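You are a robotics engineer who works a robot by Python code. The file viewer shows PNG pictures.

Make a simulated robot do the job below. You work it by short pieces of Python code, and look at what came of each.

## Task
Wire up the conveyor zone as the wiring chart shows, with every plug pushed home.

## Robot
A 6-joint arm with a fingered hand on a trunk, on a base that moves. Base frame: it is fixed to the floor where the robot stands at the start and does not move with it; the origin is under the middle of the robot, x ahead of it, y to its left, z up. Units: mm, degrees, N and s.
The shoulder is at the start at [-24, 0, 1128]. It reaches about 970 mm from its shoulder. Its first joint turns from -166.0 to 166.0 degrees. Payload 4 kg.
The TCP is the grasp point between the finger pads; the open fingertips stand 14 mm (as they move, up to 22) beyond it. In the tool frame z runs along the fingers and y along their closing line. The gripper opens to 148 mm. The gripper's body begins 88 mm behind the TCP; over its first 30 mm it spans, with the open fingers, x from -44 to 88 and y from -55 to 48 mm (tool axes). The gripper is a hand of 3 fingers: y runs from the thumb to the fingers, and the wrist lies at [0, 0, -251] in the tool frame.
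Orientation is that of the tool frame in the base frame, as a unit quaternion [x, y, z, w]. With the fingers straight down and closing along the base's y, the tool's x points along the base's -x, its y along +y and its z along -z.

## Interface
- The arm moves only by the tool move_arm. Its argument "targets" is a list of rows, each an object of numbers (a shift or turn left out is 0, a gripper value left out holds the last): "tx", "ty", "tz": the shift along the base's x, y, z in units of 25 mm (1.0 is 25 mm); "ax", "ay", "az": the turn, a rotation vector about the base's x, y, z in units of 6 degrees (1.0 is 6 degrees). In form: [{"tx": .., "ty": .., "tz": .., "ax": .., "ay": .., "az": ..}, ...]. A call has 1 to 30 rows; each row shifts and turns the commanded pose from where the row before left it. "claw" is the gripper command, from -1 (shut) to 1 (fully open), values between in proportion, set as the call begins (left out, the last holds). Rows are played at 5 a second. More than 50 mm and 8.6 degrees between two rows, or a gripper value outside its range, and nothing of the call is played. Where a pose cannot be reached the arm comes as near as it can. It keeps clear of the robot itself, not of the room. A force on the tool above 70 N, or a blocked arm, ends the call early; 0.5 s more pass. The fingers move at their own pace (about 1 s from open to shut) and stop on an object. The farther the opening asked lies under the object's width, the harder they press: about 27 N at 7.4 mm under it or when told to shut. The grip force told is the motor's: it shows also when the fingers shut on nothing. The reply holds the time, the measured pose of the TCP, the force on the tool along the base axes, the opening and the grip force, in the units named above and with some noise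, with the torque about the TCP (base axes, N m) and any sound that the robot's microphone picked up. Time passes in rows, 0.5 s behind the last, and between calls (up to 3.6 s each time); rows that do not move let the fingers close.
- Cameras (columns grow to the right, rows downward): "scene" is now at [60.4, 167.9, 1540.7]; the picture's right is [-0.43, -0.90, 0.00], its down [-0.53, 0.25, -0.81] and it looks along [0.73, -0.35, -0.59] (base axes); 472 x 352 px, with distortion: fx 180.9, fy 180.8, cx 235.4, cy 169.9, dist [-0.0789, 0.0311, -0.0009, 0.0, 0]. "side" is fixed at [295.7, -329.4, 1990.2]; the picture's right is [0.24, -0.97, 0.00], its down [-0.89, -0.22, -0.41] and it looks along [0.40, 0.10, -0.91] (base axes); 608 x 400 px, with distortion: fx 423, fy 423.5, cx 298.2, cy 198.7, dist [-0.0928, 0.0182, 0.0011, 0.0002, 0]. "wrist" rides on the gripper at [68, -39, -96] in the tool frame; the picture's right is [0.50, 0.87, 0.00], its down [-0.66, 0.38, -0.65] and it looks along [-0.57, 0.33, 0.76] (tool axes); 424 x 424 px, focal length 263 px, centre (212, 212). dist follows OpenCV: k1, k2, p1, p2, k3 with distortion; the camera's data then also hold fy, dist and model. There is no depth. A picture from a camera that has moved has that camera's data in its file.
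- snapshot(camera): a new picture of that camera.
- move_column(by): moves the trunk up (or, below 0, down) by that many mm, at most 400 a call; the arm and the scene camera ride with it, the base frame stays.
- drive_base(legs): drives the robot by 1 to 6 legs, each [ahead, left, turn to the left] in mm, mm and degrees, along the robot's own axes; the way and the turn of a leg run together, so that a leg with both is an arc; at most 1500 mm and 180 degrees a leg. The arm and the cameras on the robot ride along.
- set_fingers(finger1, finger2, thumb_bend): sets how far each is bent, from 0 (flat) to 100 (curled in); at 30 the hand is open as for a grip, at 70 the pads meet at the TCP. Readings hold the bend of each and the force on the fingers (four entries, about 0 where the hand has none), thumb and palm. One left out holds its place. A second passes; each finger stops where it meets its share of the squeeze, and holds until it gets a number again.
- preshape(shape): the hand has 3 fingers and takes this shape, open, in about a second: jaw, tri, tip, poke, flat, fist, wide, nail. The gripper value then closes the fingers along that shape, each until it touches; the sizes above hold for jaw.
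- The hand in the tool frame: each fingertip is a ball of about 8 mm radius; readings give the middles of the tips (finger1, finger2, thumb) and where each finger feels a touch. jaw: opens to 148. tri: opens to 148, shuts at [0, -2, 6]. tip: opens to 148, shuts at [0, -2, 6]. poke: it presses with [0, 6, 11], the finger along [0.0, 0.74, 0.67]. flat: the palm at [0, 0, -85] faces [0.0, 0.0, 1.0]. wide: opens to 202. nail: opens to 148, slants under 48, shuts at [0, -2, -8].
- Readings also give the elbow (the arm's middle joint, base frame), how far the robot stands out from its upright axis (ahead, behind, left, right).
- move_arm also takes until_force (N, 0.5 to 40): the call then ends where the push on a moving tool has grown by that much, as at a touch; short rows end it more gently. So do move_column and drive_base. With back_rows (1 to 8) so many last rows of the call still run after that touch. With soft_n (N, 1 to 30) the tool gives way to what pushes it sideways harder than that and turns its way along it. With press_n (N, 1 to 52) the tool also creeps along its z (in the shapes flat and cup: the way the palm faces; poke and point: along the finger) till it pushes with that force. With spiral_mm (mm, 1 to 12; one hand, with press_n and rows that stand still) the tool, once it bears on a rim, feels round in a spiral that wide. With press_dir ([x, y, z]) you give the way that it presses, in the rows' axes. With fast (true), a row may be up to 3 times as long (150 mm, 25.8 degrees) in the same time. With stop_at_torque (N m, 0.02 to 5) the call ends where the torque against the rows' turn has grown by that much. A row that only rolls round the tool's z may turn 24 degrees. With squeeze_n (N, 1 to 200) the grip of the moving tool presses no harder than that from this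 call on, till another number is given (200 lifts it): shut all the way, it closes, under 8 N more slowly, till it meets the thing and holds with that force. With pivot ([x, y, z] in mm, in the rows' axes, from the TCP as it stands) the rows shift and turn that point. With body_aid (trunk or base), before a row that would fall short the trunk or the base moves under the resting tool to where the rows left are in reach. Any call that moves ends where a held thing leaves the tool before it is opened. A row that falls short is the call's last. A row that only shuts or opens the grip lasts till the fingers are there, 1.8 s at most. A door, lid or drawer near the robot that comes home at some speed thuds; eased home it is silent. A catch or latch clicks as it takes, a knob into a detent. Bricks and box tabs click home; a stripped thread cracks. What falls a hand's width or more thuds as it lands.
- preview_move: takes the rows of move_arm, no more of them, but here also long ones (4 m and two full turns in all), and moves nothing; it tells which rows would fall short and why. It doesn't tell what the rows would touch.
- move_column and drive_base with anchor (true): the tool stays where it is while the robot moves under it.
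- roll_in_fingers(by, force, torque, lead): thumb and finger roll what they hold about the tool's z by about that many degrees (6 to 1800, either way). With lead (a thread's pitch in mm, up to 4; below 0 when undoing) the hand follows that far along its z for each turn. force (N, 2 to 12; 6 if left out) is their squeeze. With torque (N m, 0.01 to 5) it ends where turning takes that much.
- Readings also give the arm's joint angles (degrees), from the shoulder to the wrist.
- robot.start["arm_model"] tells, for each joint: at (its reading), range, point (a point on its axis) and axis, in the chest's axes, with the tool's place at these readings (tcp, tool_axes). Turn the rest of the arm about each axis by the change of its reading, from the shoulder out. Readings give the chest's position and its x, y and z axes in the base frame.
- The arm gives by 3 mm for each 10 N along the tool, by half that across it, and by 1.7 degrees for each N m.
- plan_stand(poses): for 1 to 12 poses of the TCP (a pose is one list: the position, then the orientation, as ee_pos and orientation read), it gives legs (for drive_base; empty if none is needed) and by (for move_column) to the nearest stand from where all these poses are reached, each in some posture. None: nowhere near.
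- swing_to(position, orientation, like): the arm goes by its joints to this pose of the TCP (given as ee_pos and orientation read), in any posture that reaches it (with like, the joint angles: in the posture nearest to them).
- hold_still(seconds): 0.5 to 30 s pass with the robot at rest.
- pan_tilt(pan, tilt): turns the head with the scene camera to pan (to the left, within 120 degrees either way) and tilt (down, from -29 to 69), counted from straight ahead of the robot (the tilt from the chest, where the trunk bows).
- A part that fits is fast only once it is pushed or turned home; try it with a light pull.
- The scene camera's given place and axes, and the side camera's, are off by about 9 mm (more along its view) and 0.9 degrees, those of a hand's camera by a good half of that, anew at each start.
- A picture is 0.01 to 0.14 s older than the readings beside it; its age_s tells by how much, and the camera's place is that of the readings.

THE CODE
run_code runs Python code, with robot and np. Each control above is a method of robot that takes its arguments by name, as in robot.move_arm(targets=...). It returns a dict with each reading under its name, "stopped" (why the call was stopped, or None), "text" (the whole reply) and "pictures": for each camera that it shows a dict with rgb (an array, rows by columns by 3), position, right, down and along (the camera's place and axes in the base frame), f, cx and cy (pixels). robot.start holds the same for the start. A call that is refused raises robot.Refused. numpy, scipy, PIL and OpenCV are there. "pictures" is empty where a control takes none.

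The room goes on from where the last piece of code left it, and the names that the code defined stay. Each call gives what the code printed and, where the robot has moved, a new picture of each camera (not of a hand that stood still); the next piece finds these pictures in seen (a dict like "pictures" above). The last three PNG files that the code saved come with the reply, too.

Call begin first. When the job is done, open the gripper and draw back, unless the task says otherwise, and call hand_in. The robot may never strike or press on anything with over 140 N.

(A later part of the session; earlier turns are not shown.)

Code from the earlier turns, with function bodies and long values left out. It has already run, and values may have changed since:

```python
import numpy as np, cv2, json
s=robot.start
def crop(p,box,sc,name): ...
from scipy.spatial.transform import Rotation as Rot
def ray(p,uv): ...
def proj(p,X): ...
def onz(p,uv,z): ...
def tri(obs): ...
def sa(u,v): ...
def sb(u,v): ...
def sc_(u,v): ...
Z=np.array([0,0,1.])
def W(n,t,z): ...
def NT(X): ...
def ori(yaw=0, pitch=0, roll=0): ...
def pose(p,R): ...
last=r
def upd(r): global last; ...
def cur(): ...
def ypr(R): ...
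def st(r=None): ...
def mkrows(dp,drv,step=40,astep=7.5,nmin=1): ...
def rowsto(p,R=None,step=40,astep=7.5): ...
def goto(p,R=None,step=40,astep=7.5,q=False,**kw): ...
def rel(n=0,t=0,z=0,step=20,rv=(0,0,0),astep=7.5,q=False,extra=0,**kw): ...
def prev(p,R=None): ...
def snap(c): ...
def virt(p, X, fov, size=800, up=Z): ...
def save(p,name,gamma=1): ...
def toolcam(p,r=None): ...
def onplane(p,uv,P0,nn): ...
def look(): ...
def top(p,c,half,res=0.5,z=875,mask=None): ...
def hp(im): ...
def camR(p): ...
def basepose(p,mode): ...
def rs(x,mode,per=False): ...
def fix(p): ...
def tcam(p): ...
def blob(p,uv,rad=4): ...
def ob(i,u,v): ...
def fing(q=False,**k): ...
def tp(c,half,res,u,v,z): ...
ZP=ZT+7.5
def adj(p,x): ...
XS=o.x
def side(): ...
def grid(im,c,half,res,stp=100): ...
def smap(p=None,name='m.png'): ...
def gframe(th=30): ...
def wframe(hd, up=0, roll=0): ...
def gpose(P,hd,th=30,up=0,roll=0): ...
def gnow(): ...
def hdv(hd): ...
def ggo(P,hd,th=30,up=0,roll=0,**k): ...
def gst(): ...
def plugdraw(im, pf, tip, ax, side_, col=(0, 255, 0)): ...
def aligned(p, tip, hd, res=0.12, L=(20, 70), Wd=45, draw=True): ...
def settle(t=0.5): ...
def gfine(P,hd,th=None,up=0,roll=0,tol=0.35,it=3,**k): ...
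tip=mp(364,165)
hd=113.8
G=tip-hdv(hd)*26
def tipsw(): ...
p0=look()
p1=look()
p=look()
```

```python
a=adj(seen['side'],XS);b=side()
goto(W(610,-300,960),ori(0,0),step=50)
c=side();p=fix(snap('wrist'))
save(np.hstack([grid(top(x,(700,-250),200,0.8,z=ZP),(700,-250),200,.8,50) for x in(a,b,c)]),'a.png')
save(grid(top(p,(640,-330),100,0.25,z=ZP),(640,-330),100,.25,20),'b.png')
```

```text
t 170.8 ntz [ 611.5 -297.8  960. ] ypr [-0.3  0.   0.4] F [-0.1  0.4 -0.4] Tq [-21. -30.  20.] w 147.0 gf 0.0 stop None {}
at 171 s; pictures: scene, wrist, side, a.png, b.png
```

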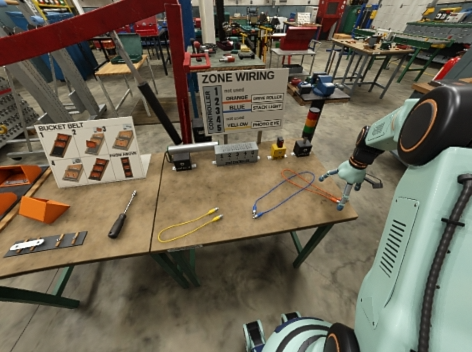

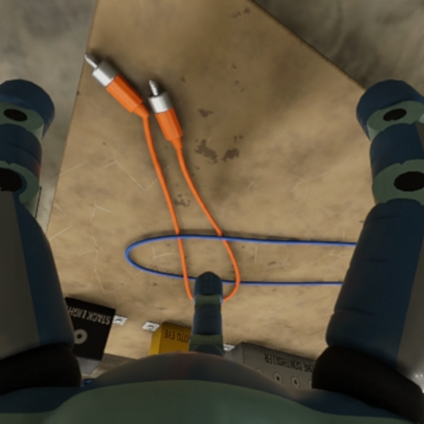

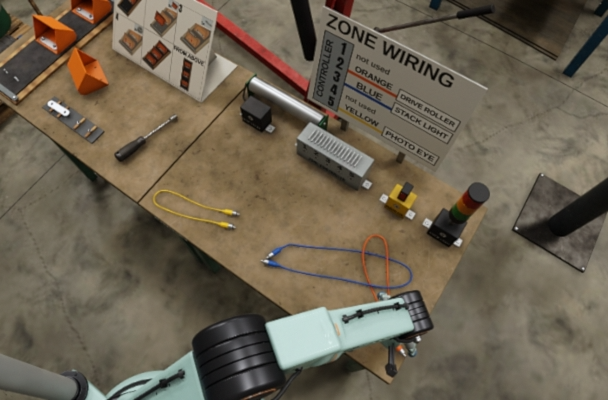

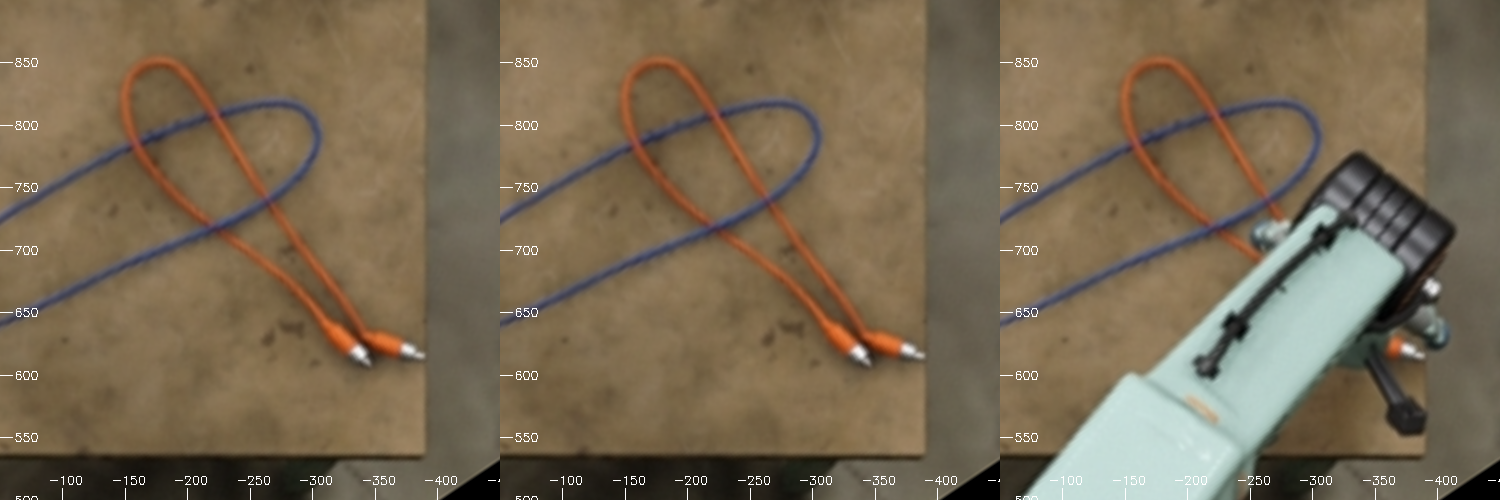

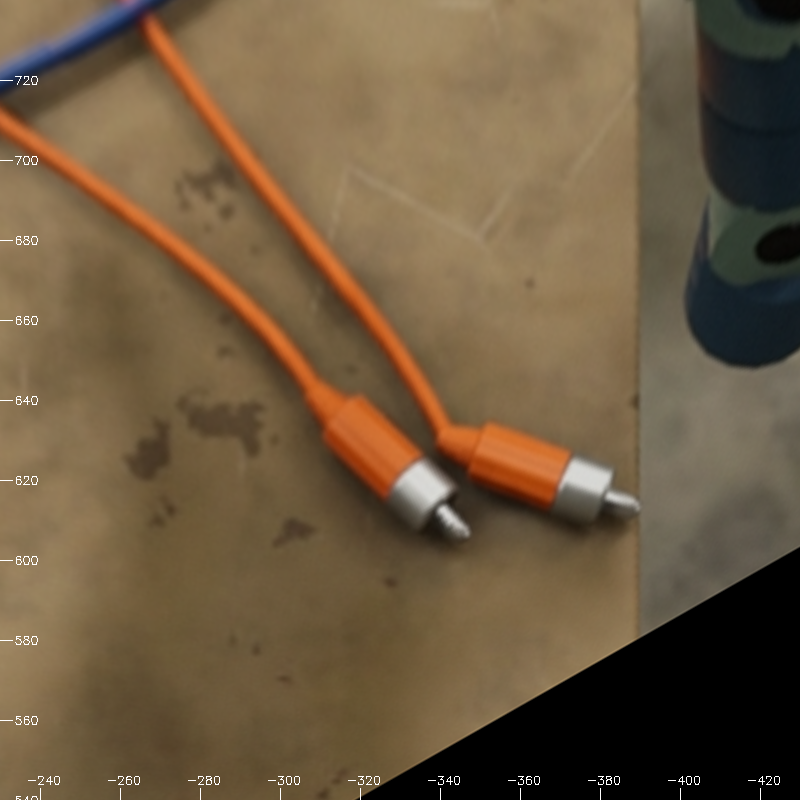

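```python
tip=W(613,-390,ZP);hd=-110
def bpose(G,hd,pitch=0,roll=0,m=(0,-10.5,6),flip=False):
    # G: point on the plug's axis between the tips; forward is tool -x (or +x with flip)
    R=ori(hd,pitch,roll)
    if flip:R=R*Rot.from_euler('z',180,degrees=True)
    return G-R.apply(m),R
G=tip-hdv(hd)*27
goto(*bpose(G+Z*45,hd),claw=-0.35)
fing(finger1=66,finger2=66,thumb_bend=55)
goto(*bpose(G+Z*22,hd));settle()
p=fix(look());im,mp=aligned(p,tip,hd);save(im,'a.png');print(tipsw(),NT(G))
```

```text
t 174.2 ntz [ 633.  -370.4  920. ] ypr [-110.1   -0.3   -0.4] F [ 0.3 -0.3 -0.6] Tq [-19.  -7.  10.] w 47.8 gf 0.0 stop None {}
{'finger1': 66, 'finger2': 66, 'thumb_bend': 55} [66.0, 66.0, 55.0] [[12.5, 7.3, 6.0], [-13.4, 7.0, 6.3], [0.0, -35.8, 5.6]] d 44.9 [0.1, 0.0, 0.1, 0.1, 0.1, 0.0] 0.1
t 176.2 ntz [ 631.1 -368.8  896.9] ypr [-109.9    0.2    0.3] F [ 0.1 -0.5  0. ] Tq [ 15. -37.   0.] w 30.5 gf 0.1 stop None {}
[[ 642.8 -359.9  890.8]
 [ 633.7 -384.2  890.6]
 [ 598.  -357.   891. ]] [ 622.2 -364.6  868.8]
at 177 s; pictures: scene, wrist, side, a.png
```

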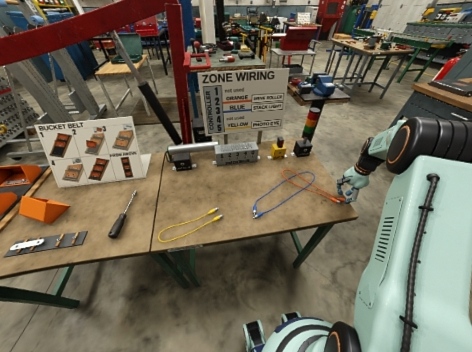

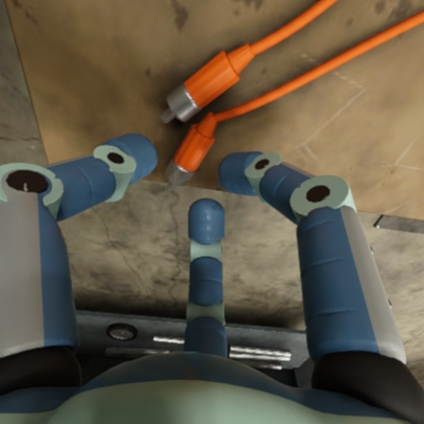

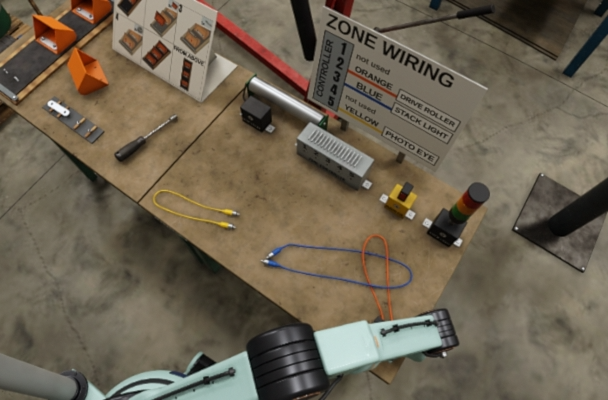

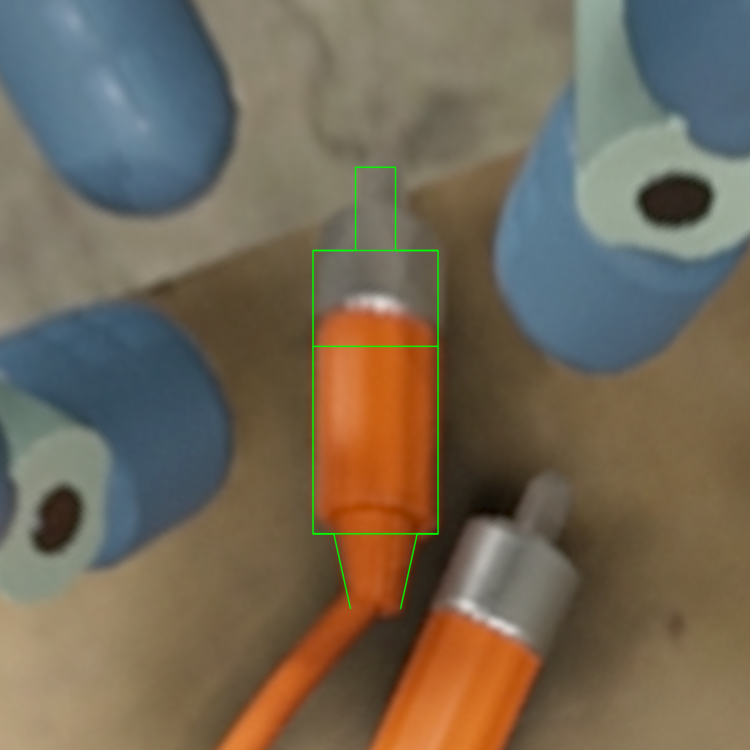

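```python
fing(thumb_bend=58)
goto(*bpose(G+Z*1.3,hd),step=8,until_force=5)
p0=snap('wrist')
fing(finger1=72,finger2=72,thumb_bend=72);st();print(last.get('touch'),last.get('mean force'),tipsw())
p1=snap('wrist')
save(np.hstack([aligned(fix(p),tip,hd)[0] for p in(p0,p1)]),'a.png')
```

```text
{'thumb_bend': 58} [66.0, 66.0, 57.0] [[12.5, 7.3, 6.0], [-13.4, 7.0, 6.3], [0.3, -32.0, 6.4]] d 41.2 [0.0, 0.0, 0.0, 0.0, 0.1, 0.0] 0.0
t 179.8 ntz [ 632.2 -367.7  876.4] ypr [-110.1   -0.3   -0. ] F [ 0.3  0.  -0.6] Tq [ 41.   5. -10.] w 27.2 gf 0.1 stop None {}
{'finger1': 72, 'finger2': 72, 'thumb_bend': 72} [70.0, 70.0, 69.0] [[5.8, 4.8, 4.8], [-5.7, 5.1, 4.5], [-0.3, -17.7, 9.7]] d 23.8 [14.9, 14.4, 0.1, 0.0, 28.8, 0.0] 29.2
t 181.6 ntz [ 633.6 -368.3  878.2] ypr [-110.1   -0.3   -0. ] F [ 1.8 -0.9  5.2] Tq [ 5. 98. 10.] w 8.9 gf 29.2 stop None {'touch': [[4.9, 1.1, 11.1], [-4.6, 1.1, 9.6], [-0.1, -15.7, 11.9]]}
[[4.9, 1.1, 11.1], [-4.6, 1.1, 9.6], [-0.1, -15.7, 11.9]] [1.29, -1.47, 5.92] [[ 640.1 -364.5  873.4]
 [ 636.4 -375.4  873.7]
 [ 616.9 -362.5  868.5]]
at 182 s; pictures: scene, wrist, side, a.png
```

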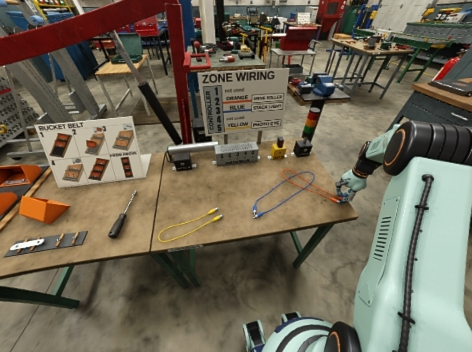

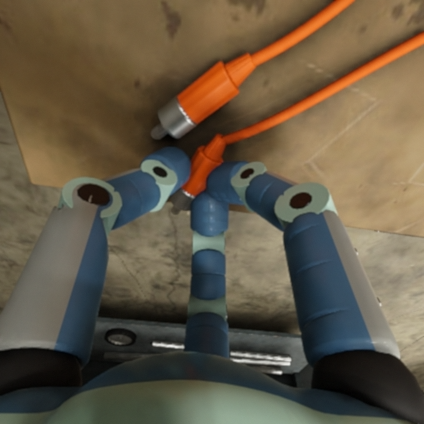

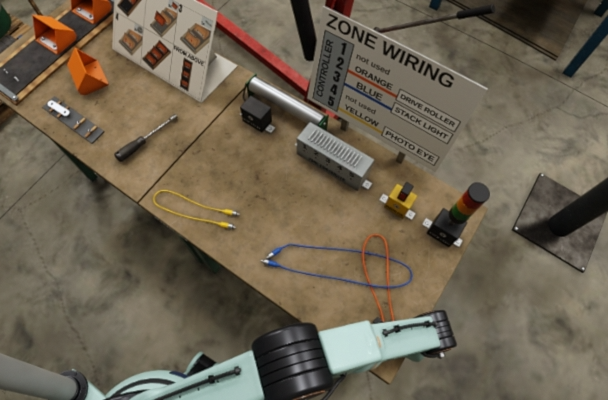

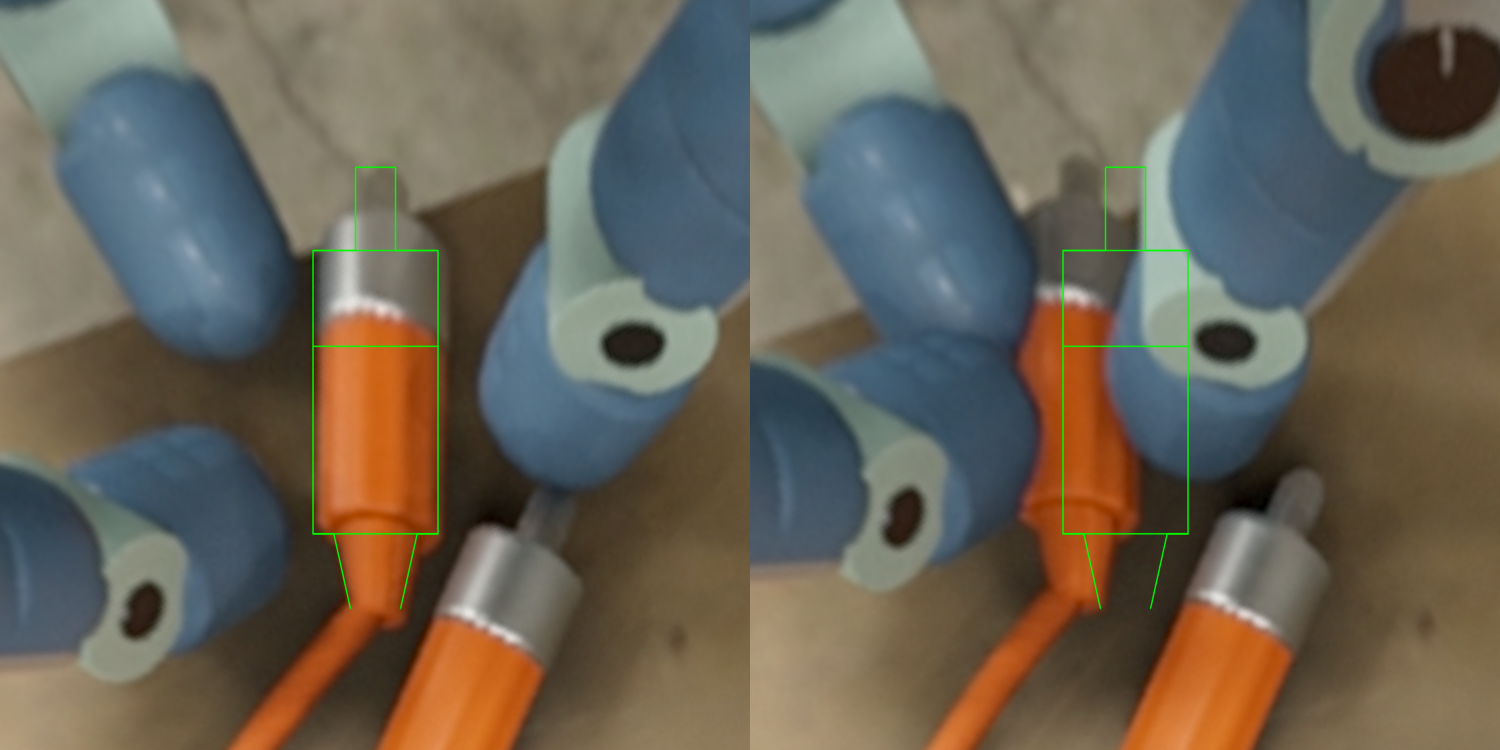

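```python
def zoom(p,box=(130,110,290,270),sc=5,g=0.75):
    a=p['rgb'][box[1]:box[3],box[0]:box[2]];a=cv2.resize(a,None,fx=sc,fy=sc,interpolation=cv2.INTER_CUBIC);return (255*(a/255.)**g).astype(np.uint8)
def fst(): print(last['bend'],last['fingertips'],last['finger forces'],last.get('touch'),'meanF',NT(np.array(last['mean force'])) if 'mean force' in last else None)
rel(z=6,step=3);settle();fst();a=snap('wrist')
rel(z=18,t=15,n=-20,step=8);settle();fst();b=snap('wrist')
save(np.hstack([zoom(x,sc=4) for x in(p1,a,b)]),'a.png')
```

```text
t 182.3 ntz [ 632.8 -365.9  881.3] ypr [-110.1   -0.3   -0. ] F [0.3 0.9 0.6] Tq [ 4. -9. 10.] w 9.6 gf 24.1 stop None {'touch': [[5.2, 0.1, 10.5], [-4.6, -0.1, 11.5], [-0.3, -14.9, 11.4]]}
[71.0, 71.0, 69.0] [[5.5, 4.6, 4.4], [-6.3, 4.2, 6.1], [-0.2, -19.6, 11.5]] [13.9, 13.3, 0.1, 0.0, 20.5, 0.1] [[5.2, 0.6, 10.7], [-5.3, -0.5, 10.8], [0.3, -15.1, 11.1]] meanF [-0.1  0.3  0.2]
t 183.9 ntz [ 612.4 -350.6  900.2] ypr [-110.    -0.1   -0.3] F [ 0.1  0.3 -0.1] Tq [ -2. -22. -30.] w 9.8 gf 24.0 stop None {'touch': [[3.8, -0.8, 10.7], [-4.9, -0.4, 10.7], [0.3, -15.0, 10.7]]}
[71.0, 71.0, 69.0] [[5.4, 2.7, 5.2], [-6.3, 4.2, 6.1], [-0.2, -19.6, 11.5]] [13.8, 13.4, 0.0, 0.0, 20.5, 0.0] [[5.0, 0.2, 10.8], [-4.6, 0.5, 11.1], [0.3, -15.3, 11.4]] meanF [ 0.3  0.  -0.1]
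at 184 s; pictures: scene, wrist, side, a.png
```

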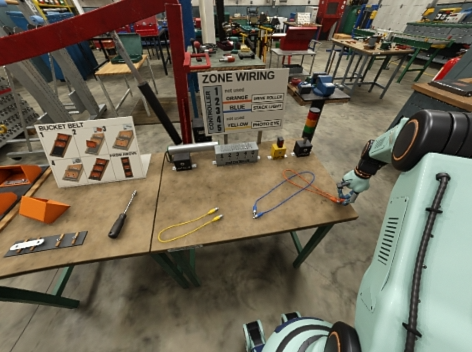

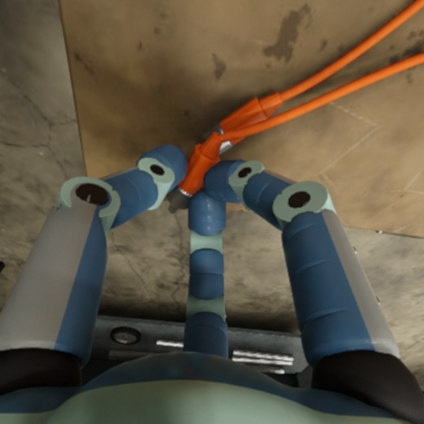

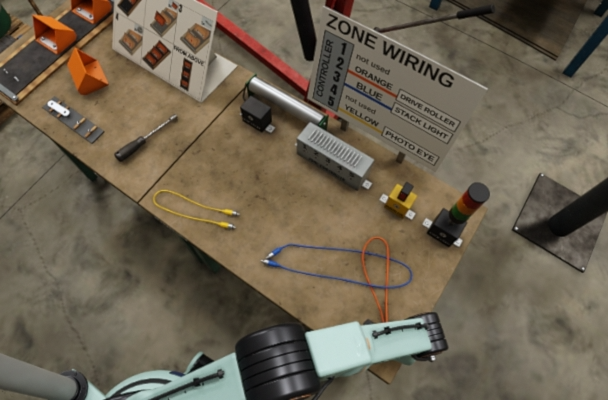

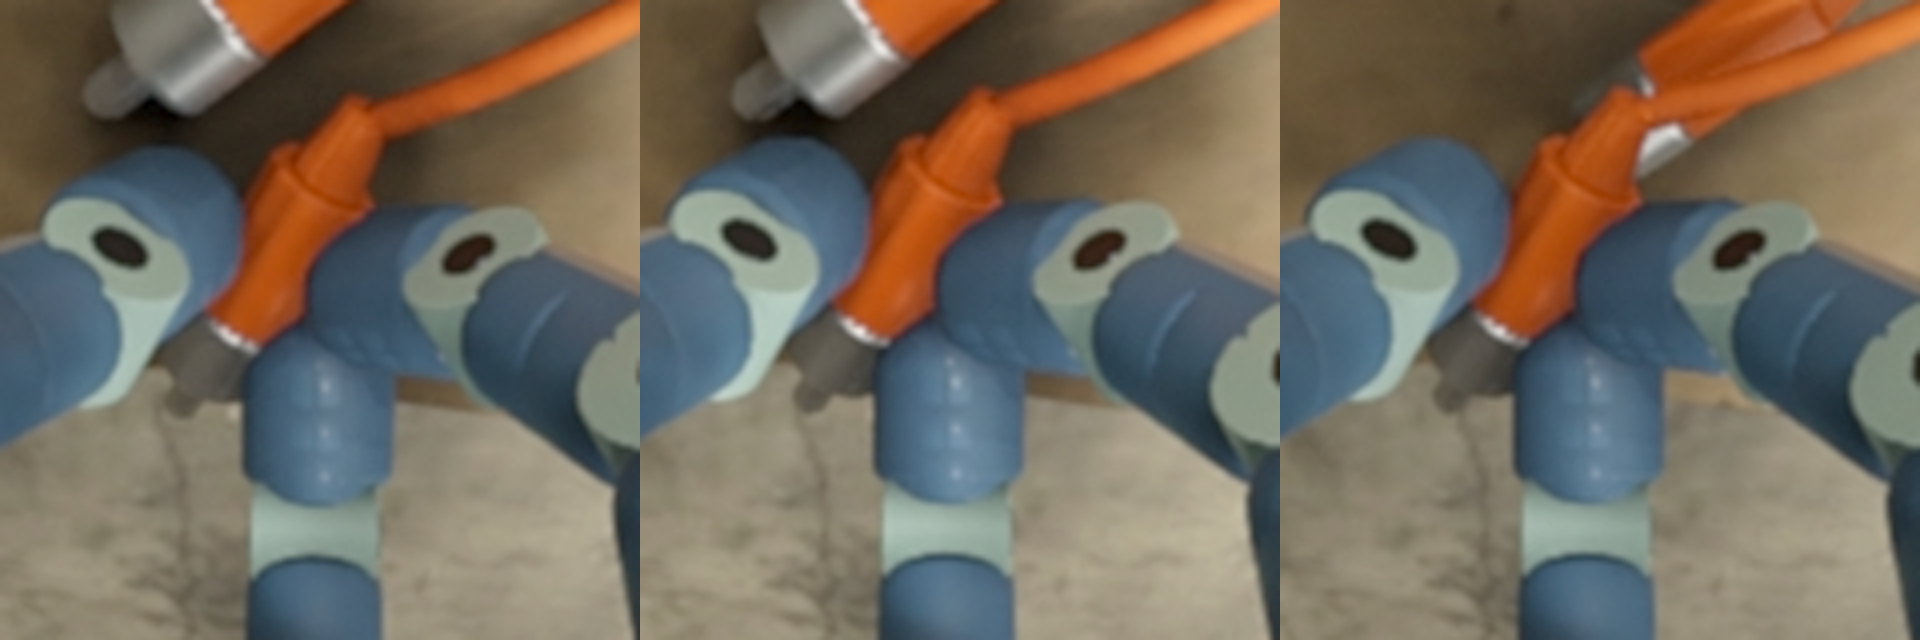

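```python
def both(name='m.png',c=(640,-30),half=420,res=1.0):
    a=top(side(),c,half,res,z=ZP);b=top(snap('scene'),c,half,res,z=ZP+10)
    save(np.hstack([grid(x,c,half,res)[60:620] for x in(a,b)]),name)
goto(W(530,-300,925),ori(-130,0),step=15,astep=4)
goto(W(460,-200,960),ori(-150,0),step=15,astep=4);settle();fst()
both()
```

```text
t 186.2 ntz [ 528.3 -299.6  924.6] ypr [-129.7   -0.1    0.1] F [ 0.7 -0.4 -0.8] Tq [ -0. -54.  30.] w 9.8 gf 24.0 stop None {'touch': [[4.6, -1.1, 11.1], [-4.8, 0.0, 10.8], [-0.4, -15.1, 11.6]]}
t 188.6 ntz [ 458.5 -201.   960.5] ypr [-150.     0.2   -0. ] F [-0.4  0.2 -0.2] Tq [ 17. -15. -10.] w 9.8 gf 24.0 stop None {'touch': [[5.1, -1.7, 10.7], [-5.4, -0.1, 11.6], [-0.1, -15.0, 11.0]]}
[71.0, 71.0, 69.0] [[5.4, 2.7, 5.2], [-6.3, 4.2, 6.1], [-0.2, -19.6, 11.5]] [13.8, 13.5, 0.0, 0.0, 20.4, 0.0] [[4.4, -0.5, 10.6], [-5.5, 0.2, 10.8], [0.0, -15.1, 11.3]] meanF [-0.2 -0.1 -0.2]
at 189 s; pictures: scene, wrist, side, m.png
```

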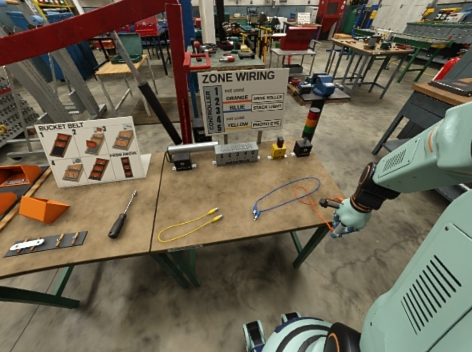

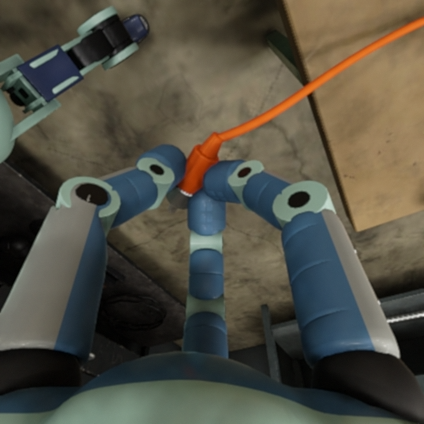

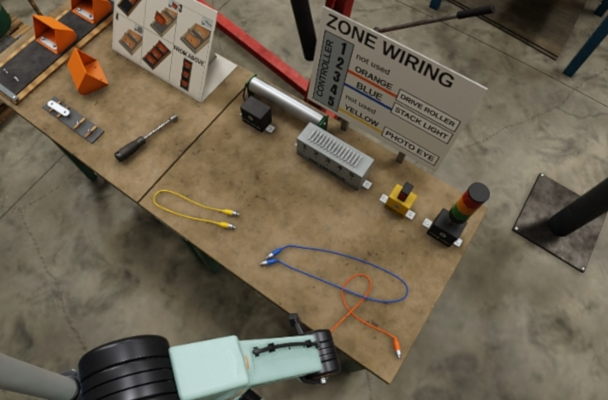

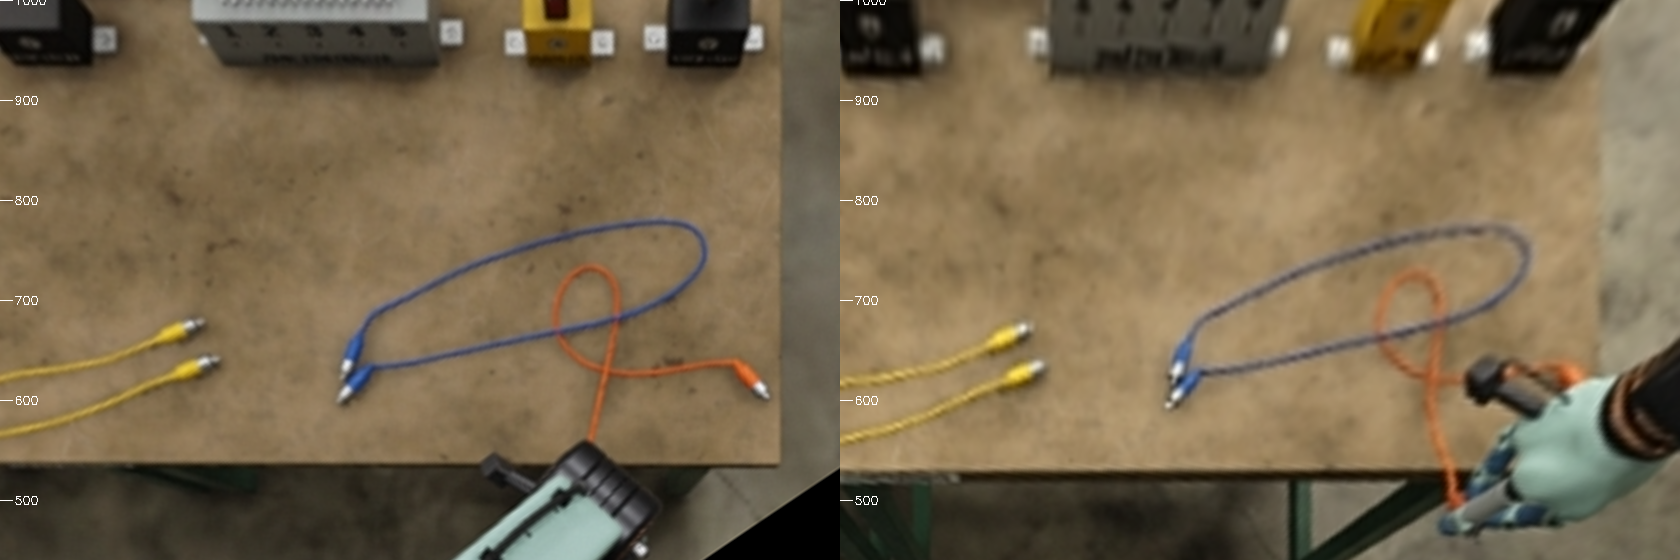

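```python
goto(W(460,-90,1000),ori(-180,0),step=15,astep=4);a=snap('scene');sa_=side()
goto(W(500,20,1030),ori(-210,0),step=15,astep=4);settle();fst()
save(grid(top(sa_,(640,-30),420,1,z=ZP),(640,-30),420,1)[60:620],'a.png')
both()
```

```text
t 191.2 ntz [ 462.5  -90.5 1000. ] ypr [179.7  -0.3   0.2] F [ 1.  -0.7  0. ] Tq [ 0.  0. 20.] w 9.8 gf 23.3 stop None {'touch': [[5.7, -0.9, 11.4], [-5.2, -0.7, 11.1], [0.8, -15.0, 10.5]]}
t 193.5 ntz [ 497.5   20.  1028.8] ypr [150.2  -0.1  -0.4] F [-0.7  0.6 -0.4] Tq [-7. 19. 10.] w 9.8 gf 24.4 stop None {'touch': [[5.6, -1.0, 11.5], [-5.0, -0.9, 10.1], [0.0, -15.1, 11.0]]}
[71.0, 71.0, 68.0] [[5.4, 2.7, 5.2], [-5.6, 2.9, 4.7], [-0.2, -19.6, 11.5]] [13.9, 13.8, 0.0, 0.0, 20.4, 0.1] [[5.2, -0.8, 11.5], [-5.2, -0.3, 8.9], [-0.6, -14.9, 11.3]] meanF [ 0.   0.  -0.1]
at 195 s; pictures: scene, wrist, side, a.png, m.png
```

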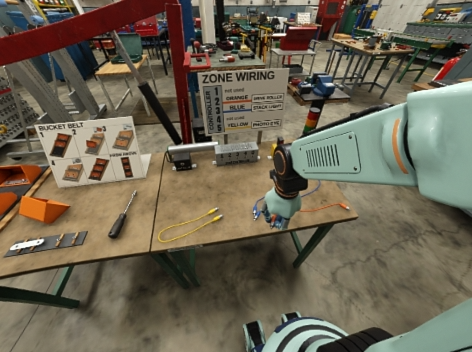

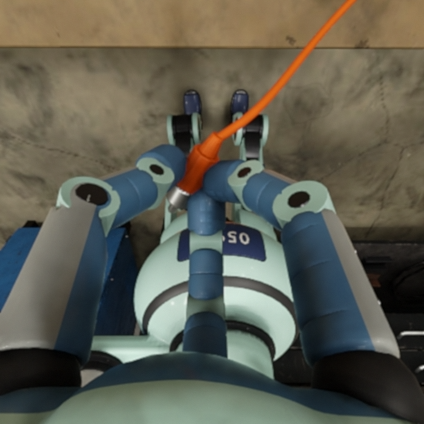

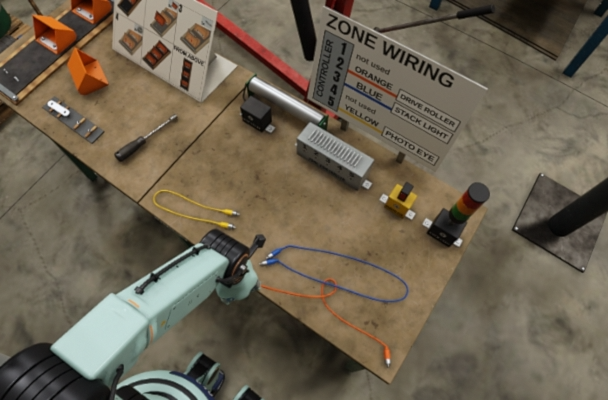

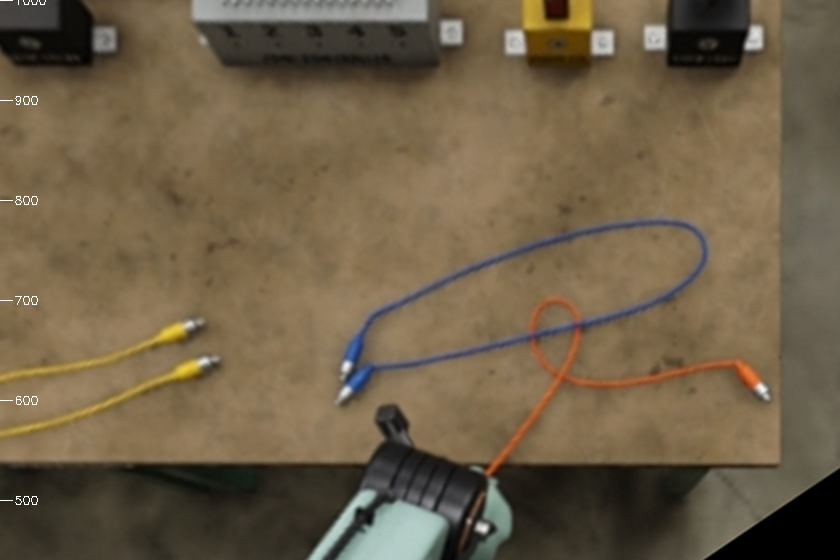

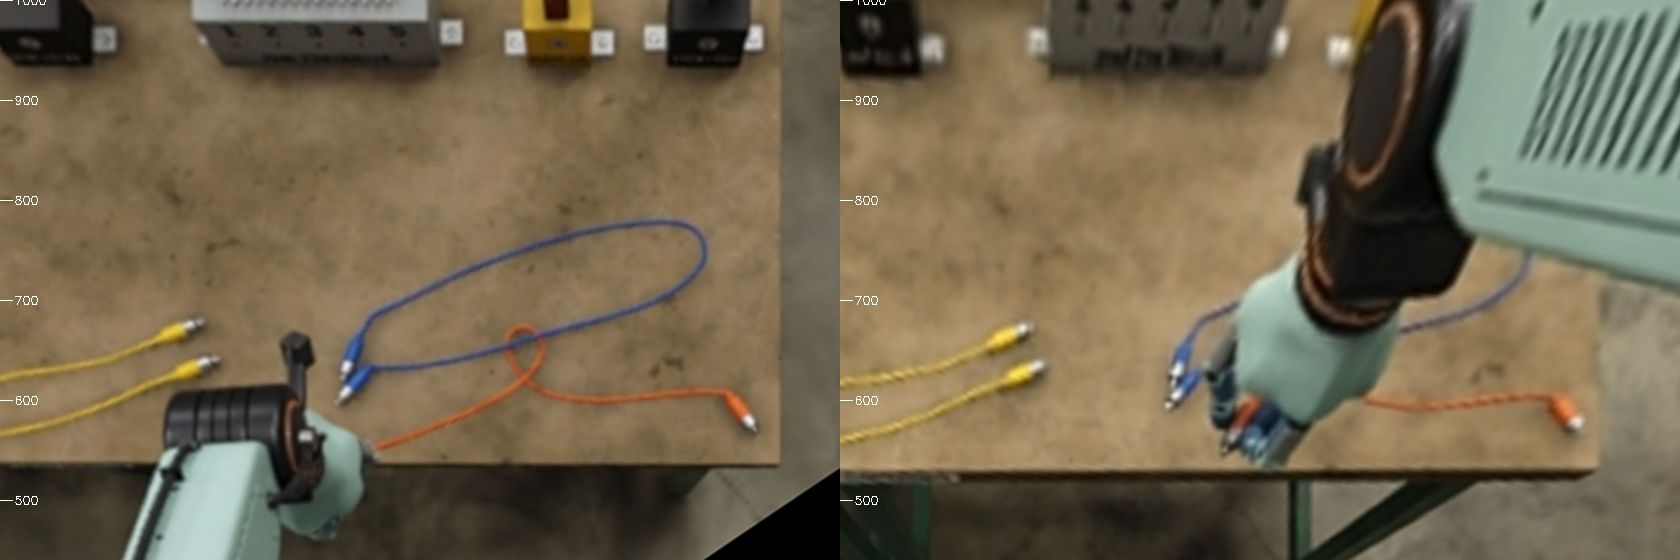

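```python
goto(W(570,50,1090),ori(-200,0),step=12,astep=4);settle();sa_=side();fst()
save(grid(top(sa_,(640,-30),420,1,z=ZP),(640,-30),420,1)[60:620],'a.png')
goto(W(620,90,1130),ori(-170,0),step=12,astep=4);settle();fst()
both()
```

```text
t 197.5 ntz [ 571.2   49.8 1090.8] ypr [159.8   0.1   0. ] F [ 0.4 -0.2 -0.3] Tq [ 15.  17. -20.] w 9.8 gf 24.4 stop None {'touch': [[5.3, -0.7, 11.4], [-5.0, -1.4, 9.9], [-0.1, -14.8, 11.3]]}
[71.0, 71.0, 68.0] [[5.4, 2.7, 5.2], [-5.6, 2.9, 4.7], [-0.2, -19.6, 11.5]] [13.9, 13.8, 0.0, 0.1, 20.5, 0.0] [[5.3, -0.7, 10.4], [-4.9, -0.8, 9.5], [-0.7, -15.3, 11.1]] meanF [-0.1 -0.1 -0.6]
t 200.3 ntz [ 620.4   91.3 1130.2] ypr [-169.6   -0.     0. ] F [ 0.4 -0.6 -0.4] Tq [-17.  15.  10.] w 9.8 gf 23.9 stop None {'touch': [[5.5, -0.7, 11.3], [-4.5, -1.5, 9.6], [0.3, -15.3, 11.7]]}
[71.0, 71.0, 68.0] [[5.4, 2.7, 5.2], [-5.6, 2.9, 4.7], [-0.2, -19.6, 11.5]] [13.9, 13.8, 0.0, 0.1, 20.4, 0.0] [[4.1, -1.2, 10.8], [-6.1, -1.9, 10.3], [0.0, -15.4, 10.9]] meanF [-0.  -0.  -0.5]
at 202 s; pictures: scene, wrist, side, a.png, m.png
```

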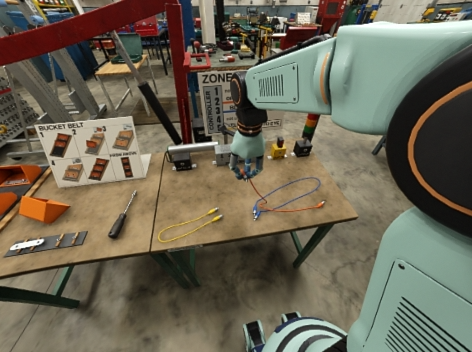

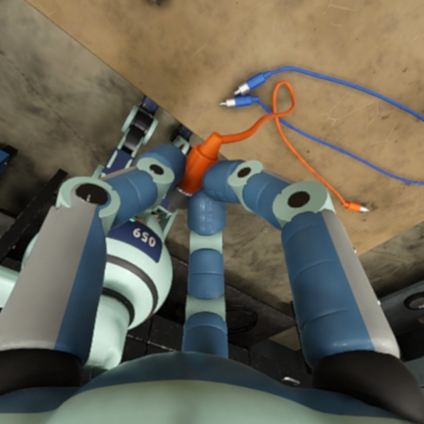

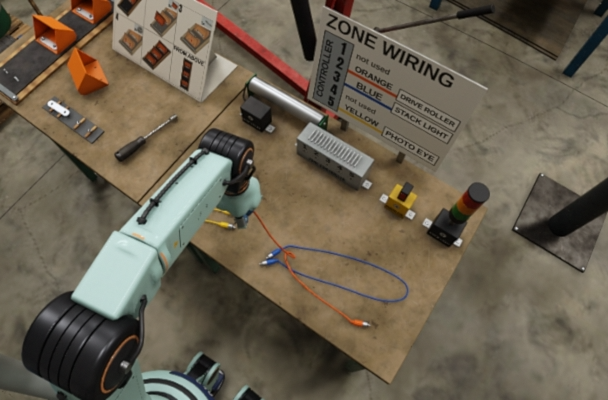

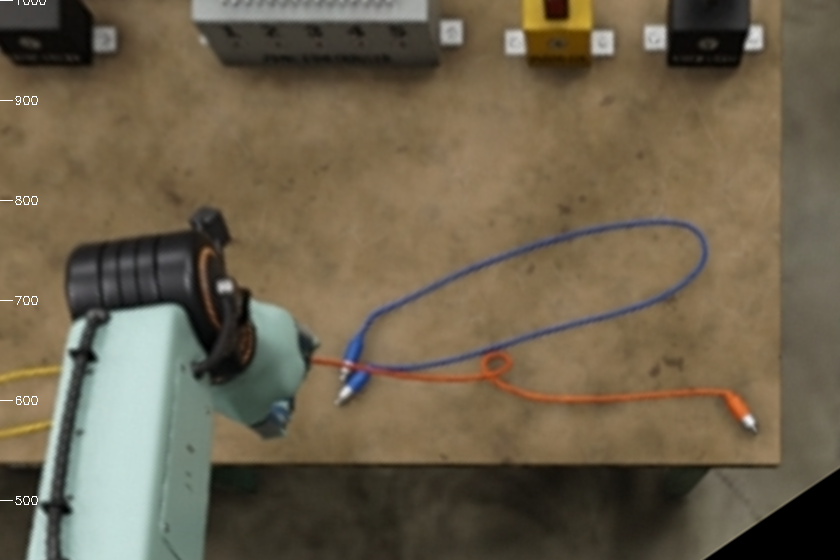

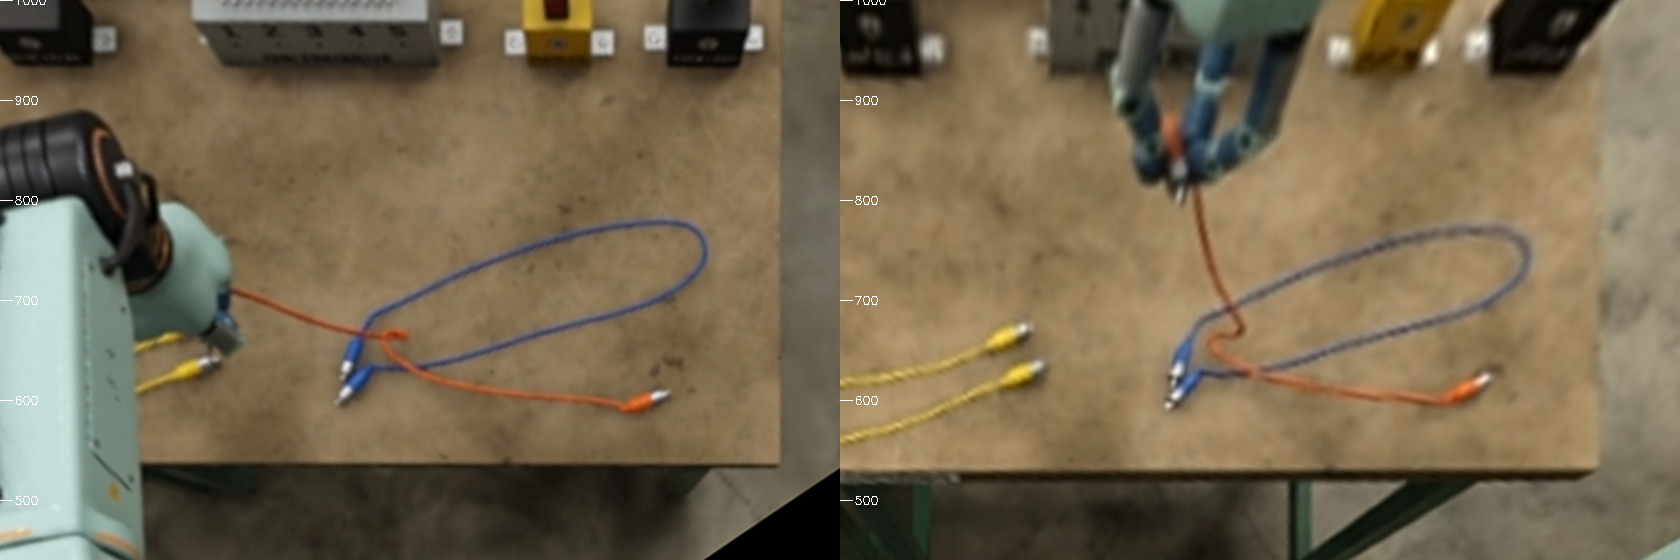

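```python
w0=seen['wrist']
goto(W(680,110,1110),ori(-85,0),step=12,astep=5)
goto(W(740,150,1060),ori(0,0),step=12,astep=5);settle();fst()
w1=snap('wrist')
goto(W(790,230,930),ori(0,0),step=12,astep=5);settle();fst()
both();save(np.hstack([zoom(x,sc=4) for x in(b,w1,snap('wrist'))]),'a.png')
```

```text
t 206.6 ntz [ 679.6  110.  1111.3] ypr [-85.   -0.1   0.1] F [-0.5 -0.1  0.2] Tq [  7. -19. -10.] w 9.8 gf 24.4 stop None {'touch': [[4.8, -0.9, 10.8], [-5.4, -1.6, 9.9], [-0.4, -14.9, 10.3]]}
t 210.4 ntz [ 740.5  151.3 1061.5] ypr [ 0.1  0.1 -0.1] F [ 0.3  0.1 -0.1] Tq [ -4. -45.  10.] w 9.8 gf 24.4 stop None {'touch': [[5.2, -0.3, 11.0], [-5.8, -1.1, 10.0], [-0.3, -15.1, 11.0]]}
[71.0, 71.0, 68.0] [[5.4, 2.7, 5.2], [-5.6, 2.9, 4.7], [-0.2, -19.6, 11.5]] [14.0, 14.0, 0.0, 0.1, 20.4, 0.0] [[5.1, -1.1, 11.1], [-5.4, -0.8, 9.6], [0.2, -15.2, 10.8]] meanF [-0.1 -0.  -0.3]
t 214.2 ntz [788.9 229.5 926.7] ypr [-0.   0.1  0.2] F [-0.4  0.4 -0.7] Tq [-15. -17.   0.] w 9.8 gf 24.9 stop None {'touch': [[5.2, -0.9, 11.5], [-5.3, -0.6, 11.0], [-0.5, -15.1, 10.6]]}
[71.0, 71.0, 68.0] [[5.4, 2.7, 5.2], [-5.6, 2.9, 4.7], [-0.2, -19.6, 11.5]] [13.9, 14.0, 0.0, 0.0, 20.5, 0.0] [[4.9, -1.4, 10.9], [-4.8, -1.5, 9.5], [0.5, -15.0, 10.5]] meanF [-0.1  0.1 -0.5]
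at 215 s; pictures: scene, wrist, side, m.png, a.png
```

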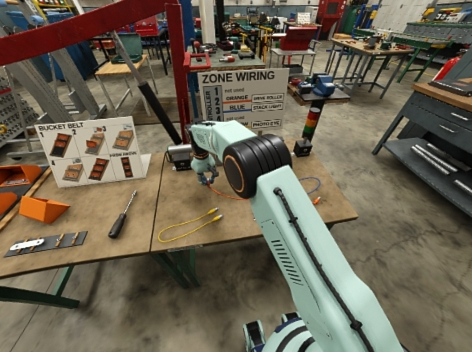

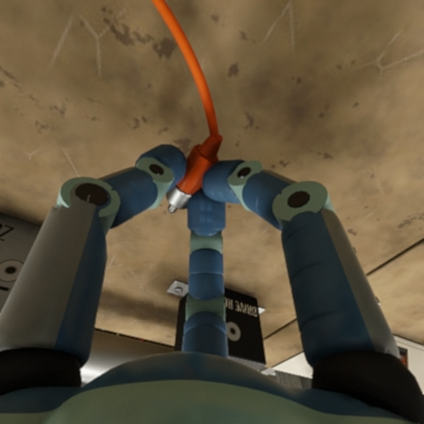

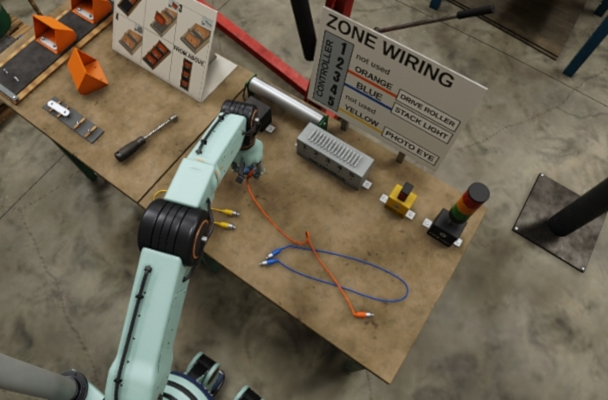

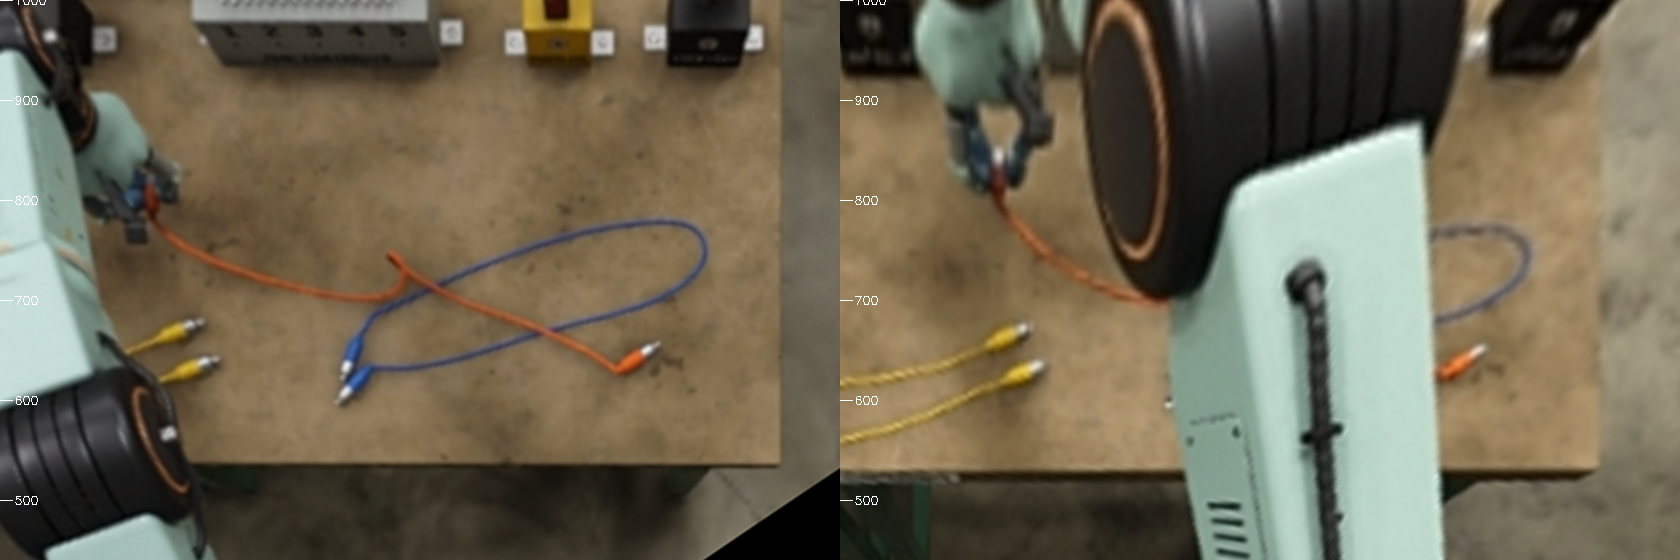

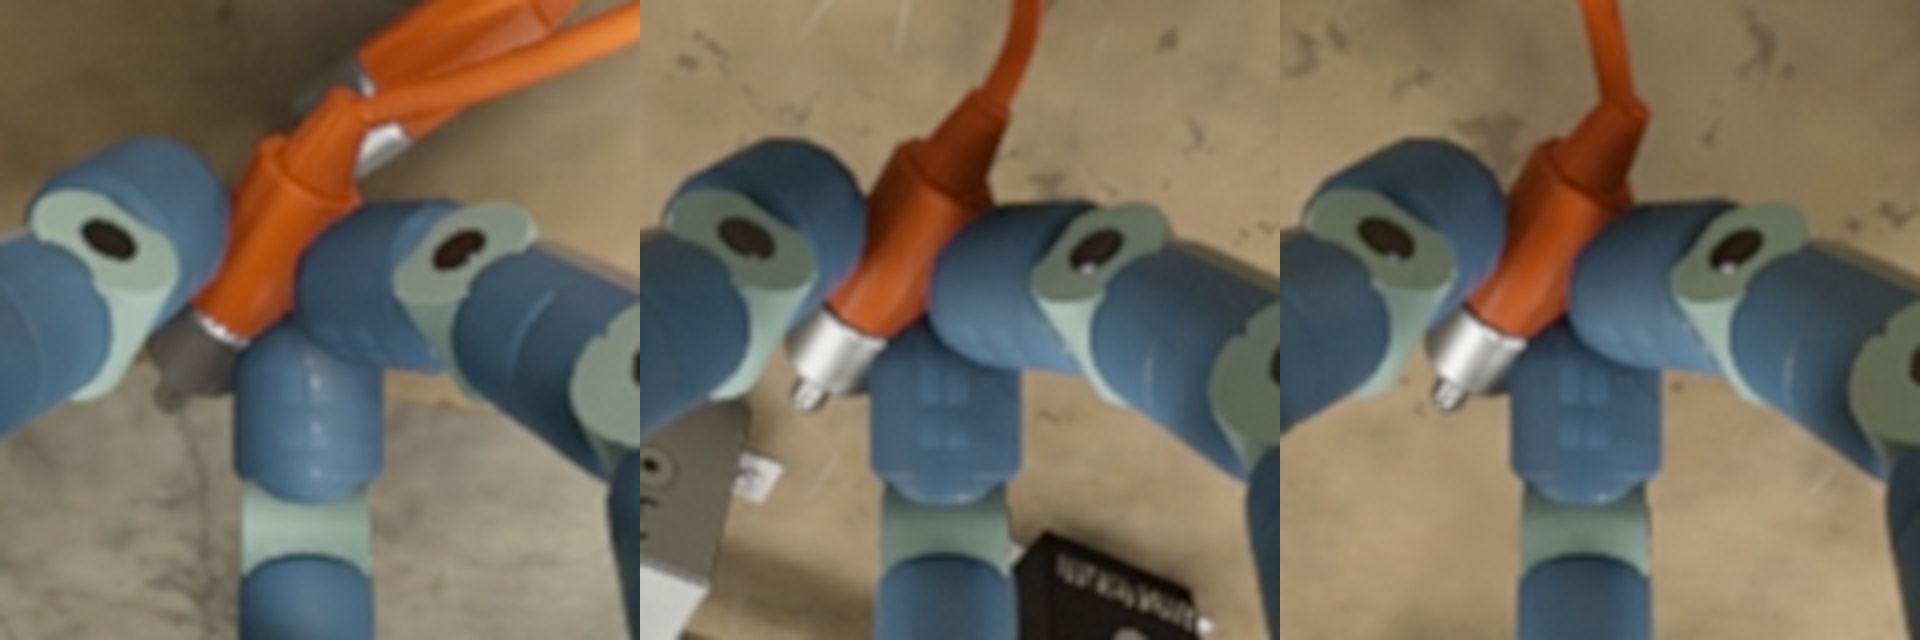

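```python
goto(W(820,250,888),ori(0,0),step=10)
rel(z=-12,step=1.5,until_force=3);fst()
fing(finger1=66,finger2=66,thumb_bend=58)
rel(z=25,step=8);rel(z=45);settle()
p=fix(look());save(grid(top(p,(815,240),60,0.15,z=ZP),(815,240),60,.15,10),'a.png');both()
```

```text
t 216.2 ntz [820.4 250.9 888. ] ypr [-0.   0.1  0.2] F [-0.7 -0.5 -0.1] Tq [-12.  60. -10.] w 9.8 gf 24.2 stop None {'touch': [[4.8, -1.3, 11.0], [-4.3, -1.0, 10.3], [-0.1, -15.5, 11.1]]}
t 218.2 ntz [819.7 250.2 880.1] ypr [ 0.1 -0.1 -0.1] F [0.2 0.1 0.7] Tq [-19.  -7. -10.] w 9.8 gf 24.8 stop stopped in row 8: the force on the tool changed by as much as was asked; the commanded pose now lies on the row's line, as far along as the tool got {'touch': [[4.8, -1.4, 10.9], [-5.1, -1.9, 9.5], [-0.2, -16.3, 11.2]]}
[71.0, 71.0, 68.0] [[5.4, 2.7, 5.2], [-5.6, 2.9, 4.7], [-0.2, -19.6, 11.5]] [14.1, 14.1, 0.1, 0.0, 20.7, 0.0] [[4.8, -1.4, 10.9], [-5.1, -1.9, 9.5], [-0.2, -16.3, 11.2]] meanF None
{'finger1': 66, 'finger2': 66, 'thumb_bend': 58} [66.0, 66.0, 57.0] [[12.8, 7.6, 5.8], [-13.1, 8.3, 6.2], [-0.5, -33.2, 5.9]] d 42.9 [0.1, 0.1, 0.0, 0.1, 0.1, 0.0] 0.0
t 221.1 ntz [819.6 250.7 904.1] ypr [ 0.1 -0.1 -0.1] F [ 0.5  0.1 -0.1] Tq [-28. -11.  20.] w 28.1 gf 0.1 stop None {}
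t 222.1 ntz [819.5 251.5 949. ] ypr [ 0.1 -0.1 -0.1] F [-0.4 -0.4  0.1] Tq [26. 42. 30.] w 28.1 gf 0.0 stop None {}
at 223 s; pictures: scene, wrist, side, a.png, m.png
```

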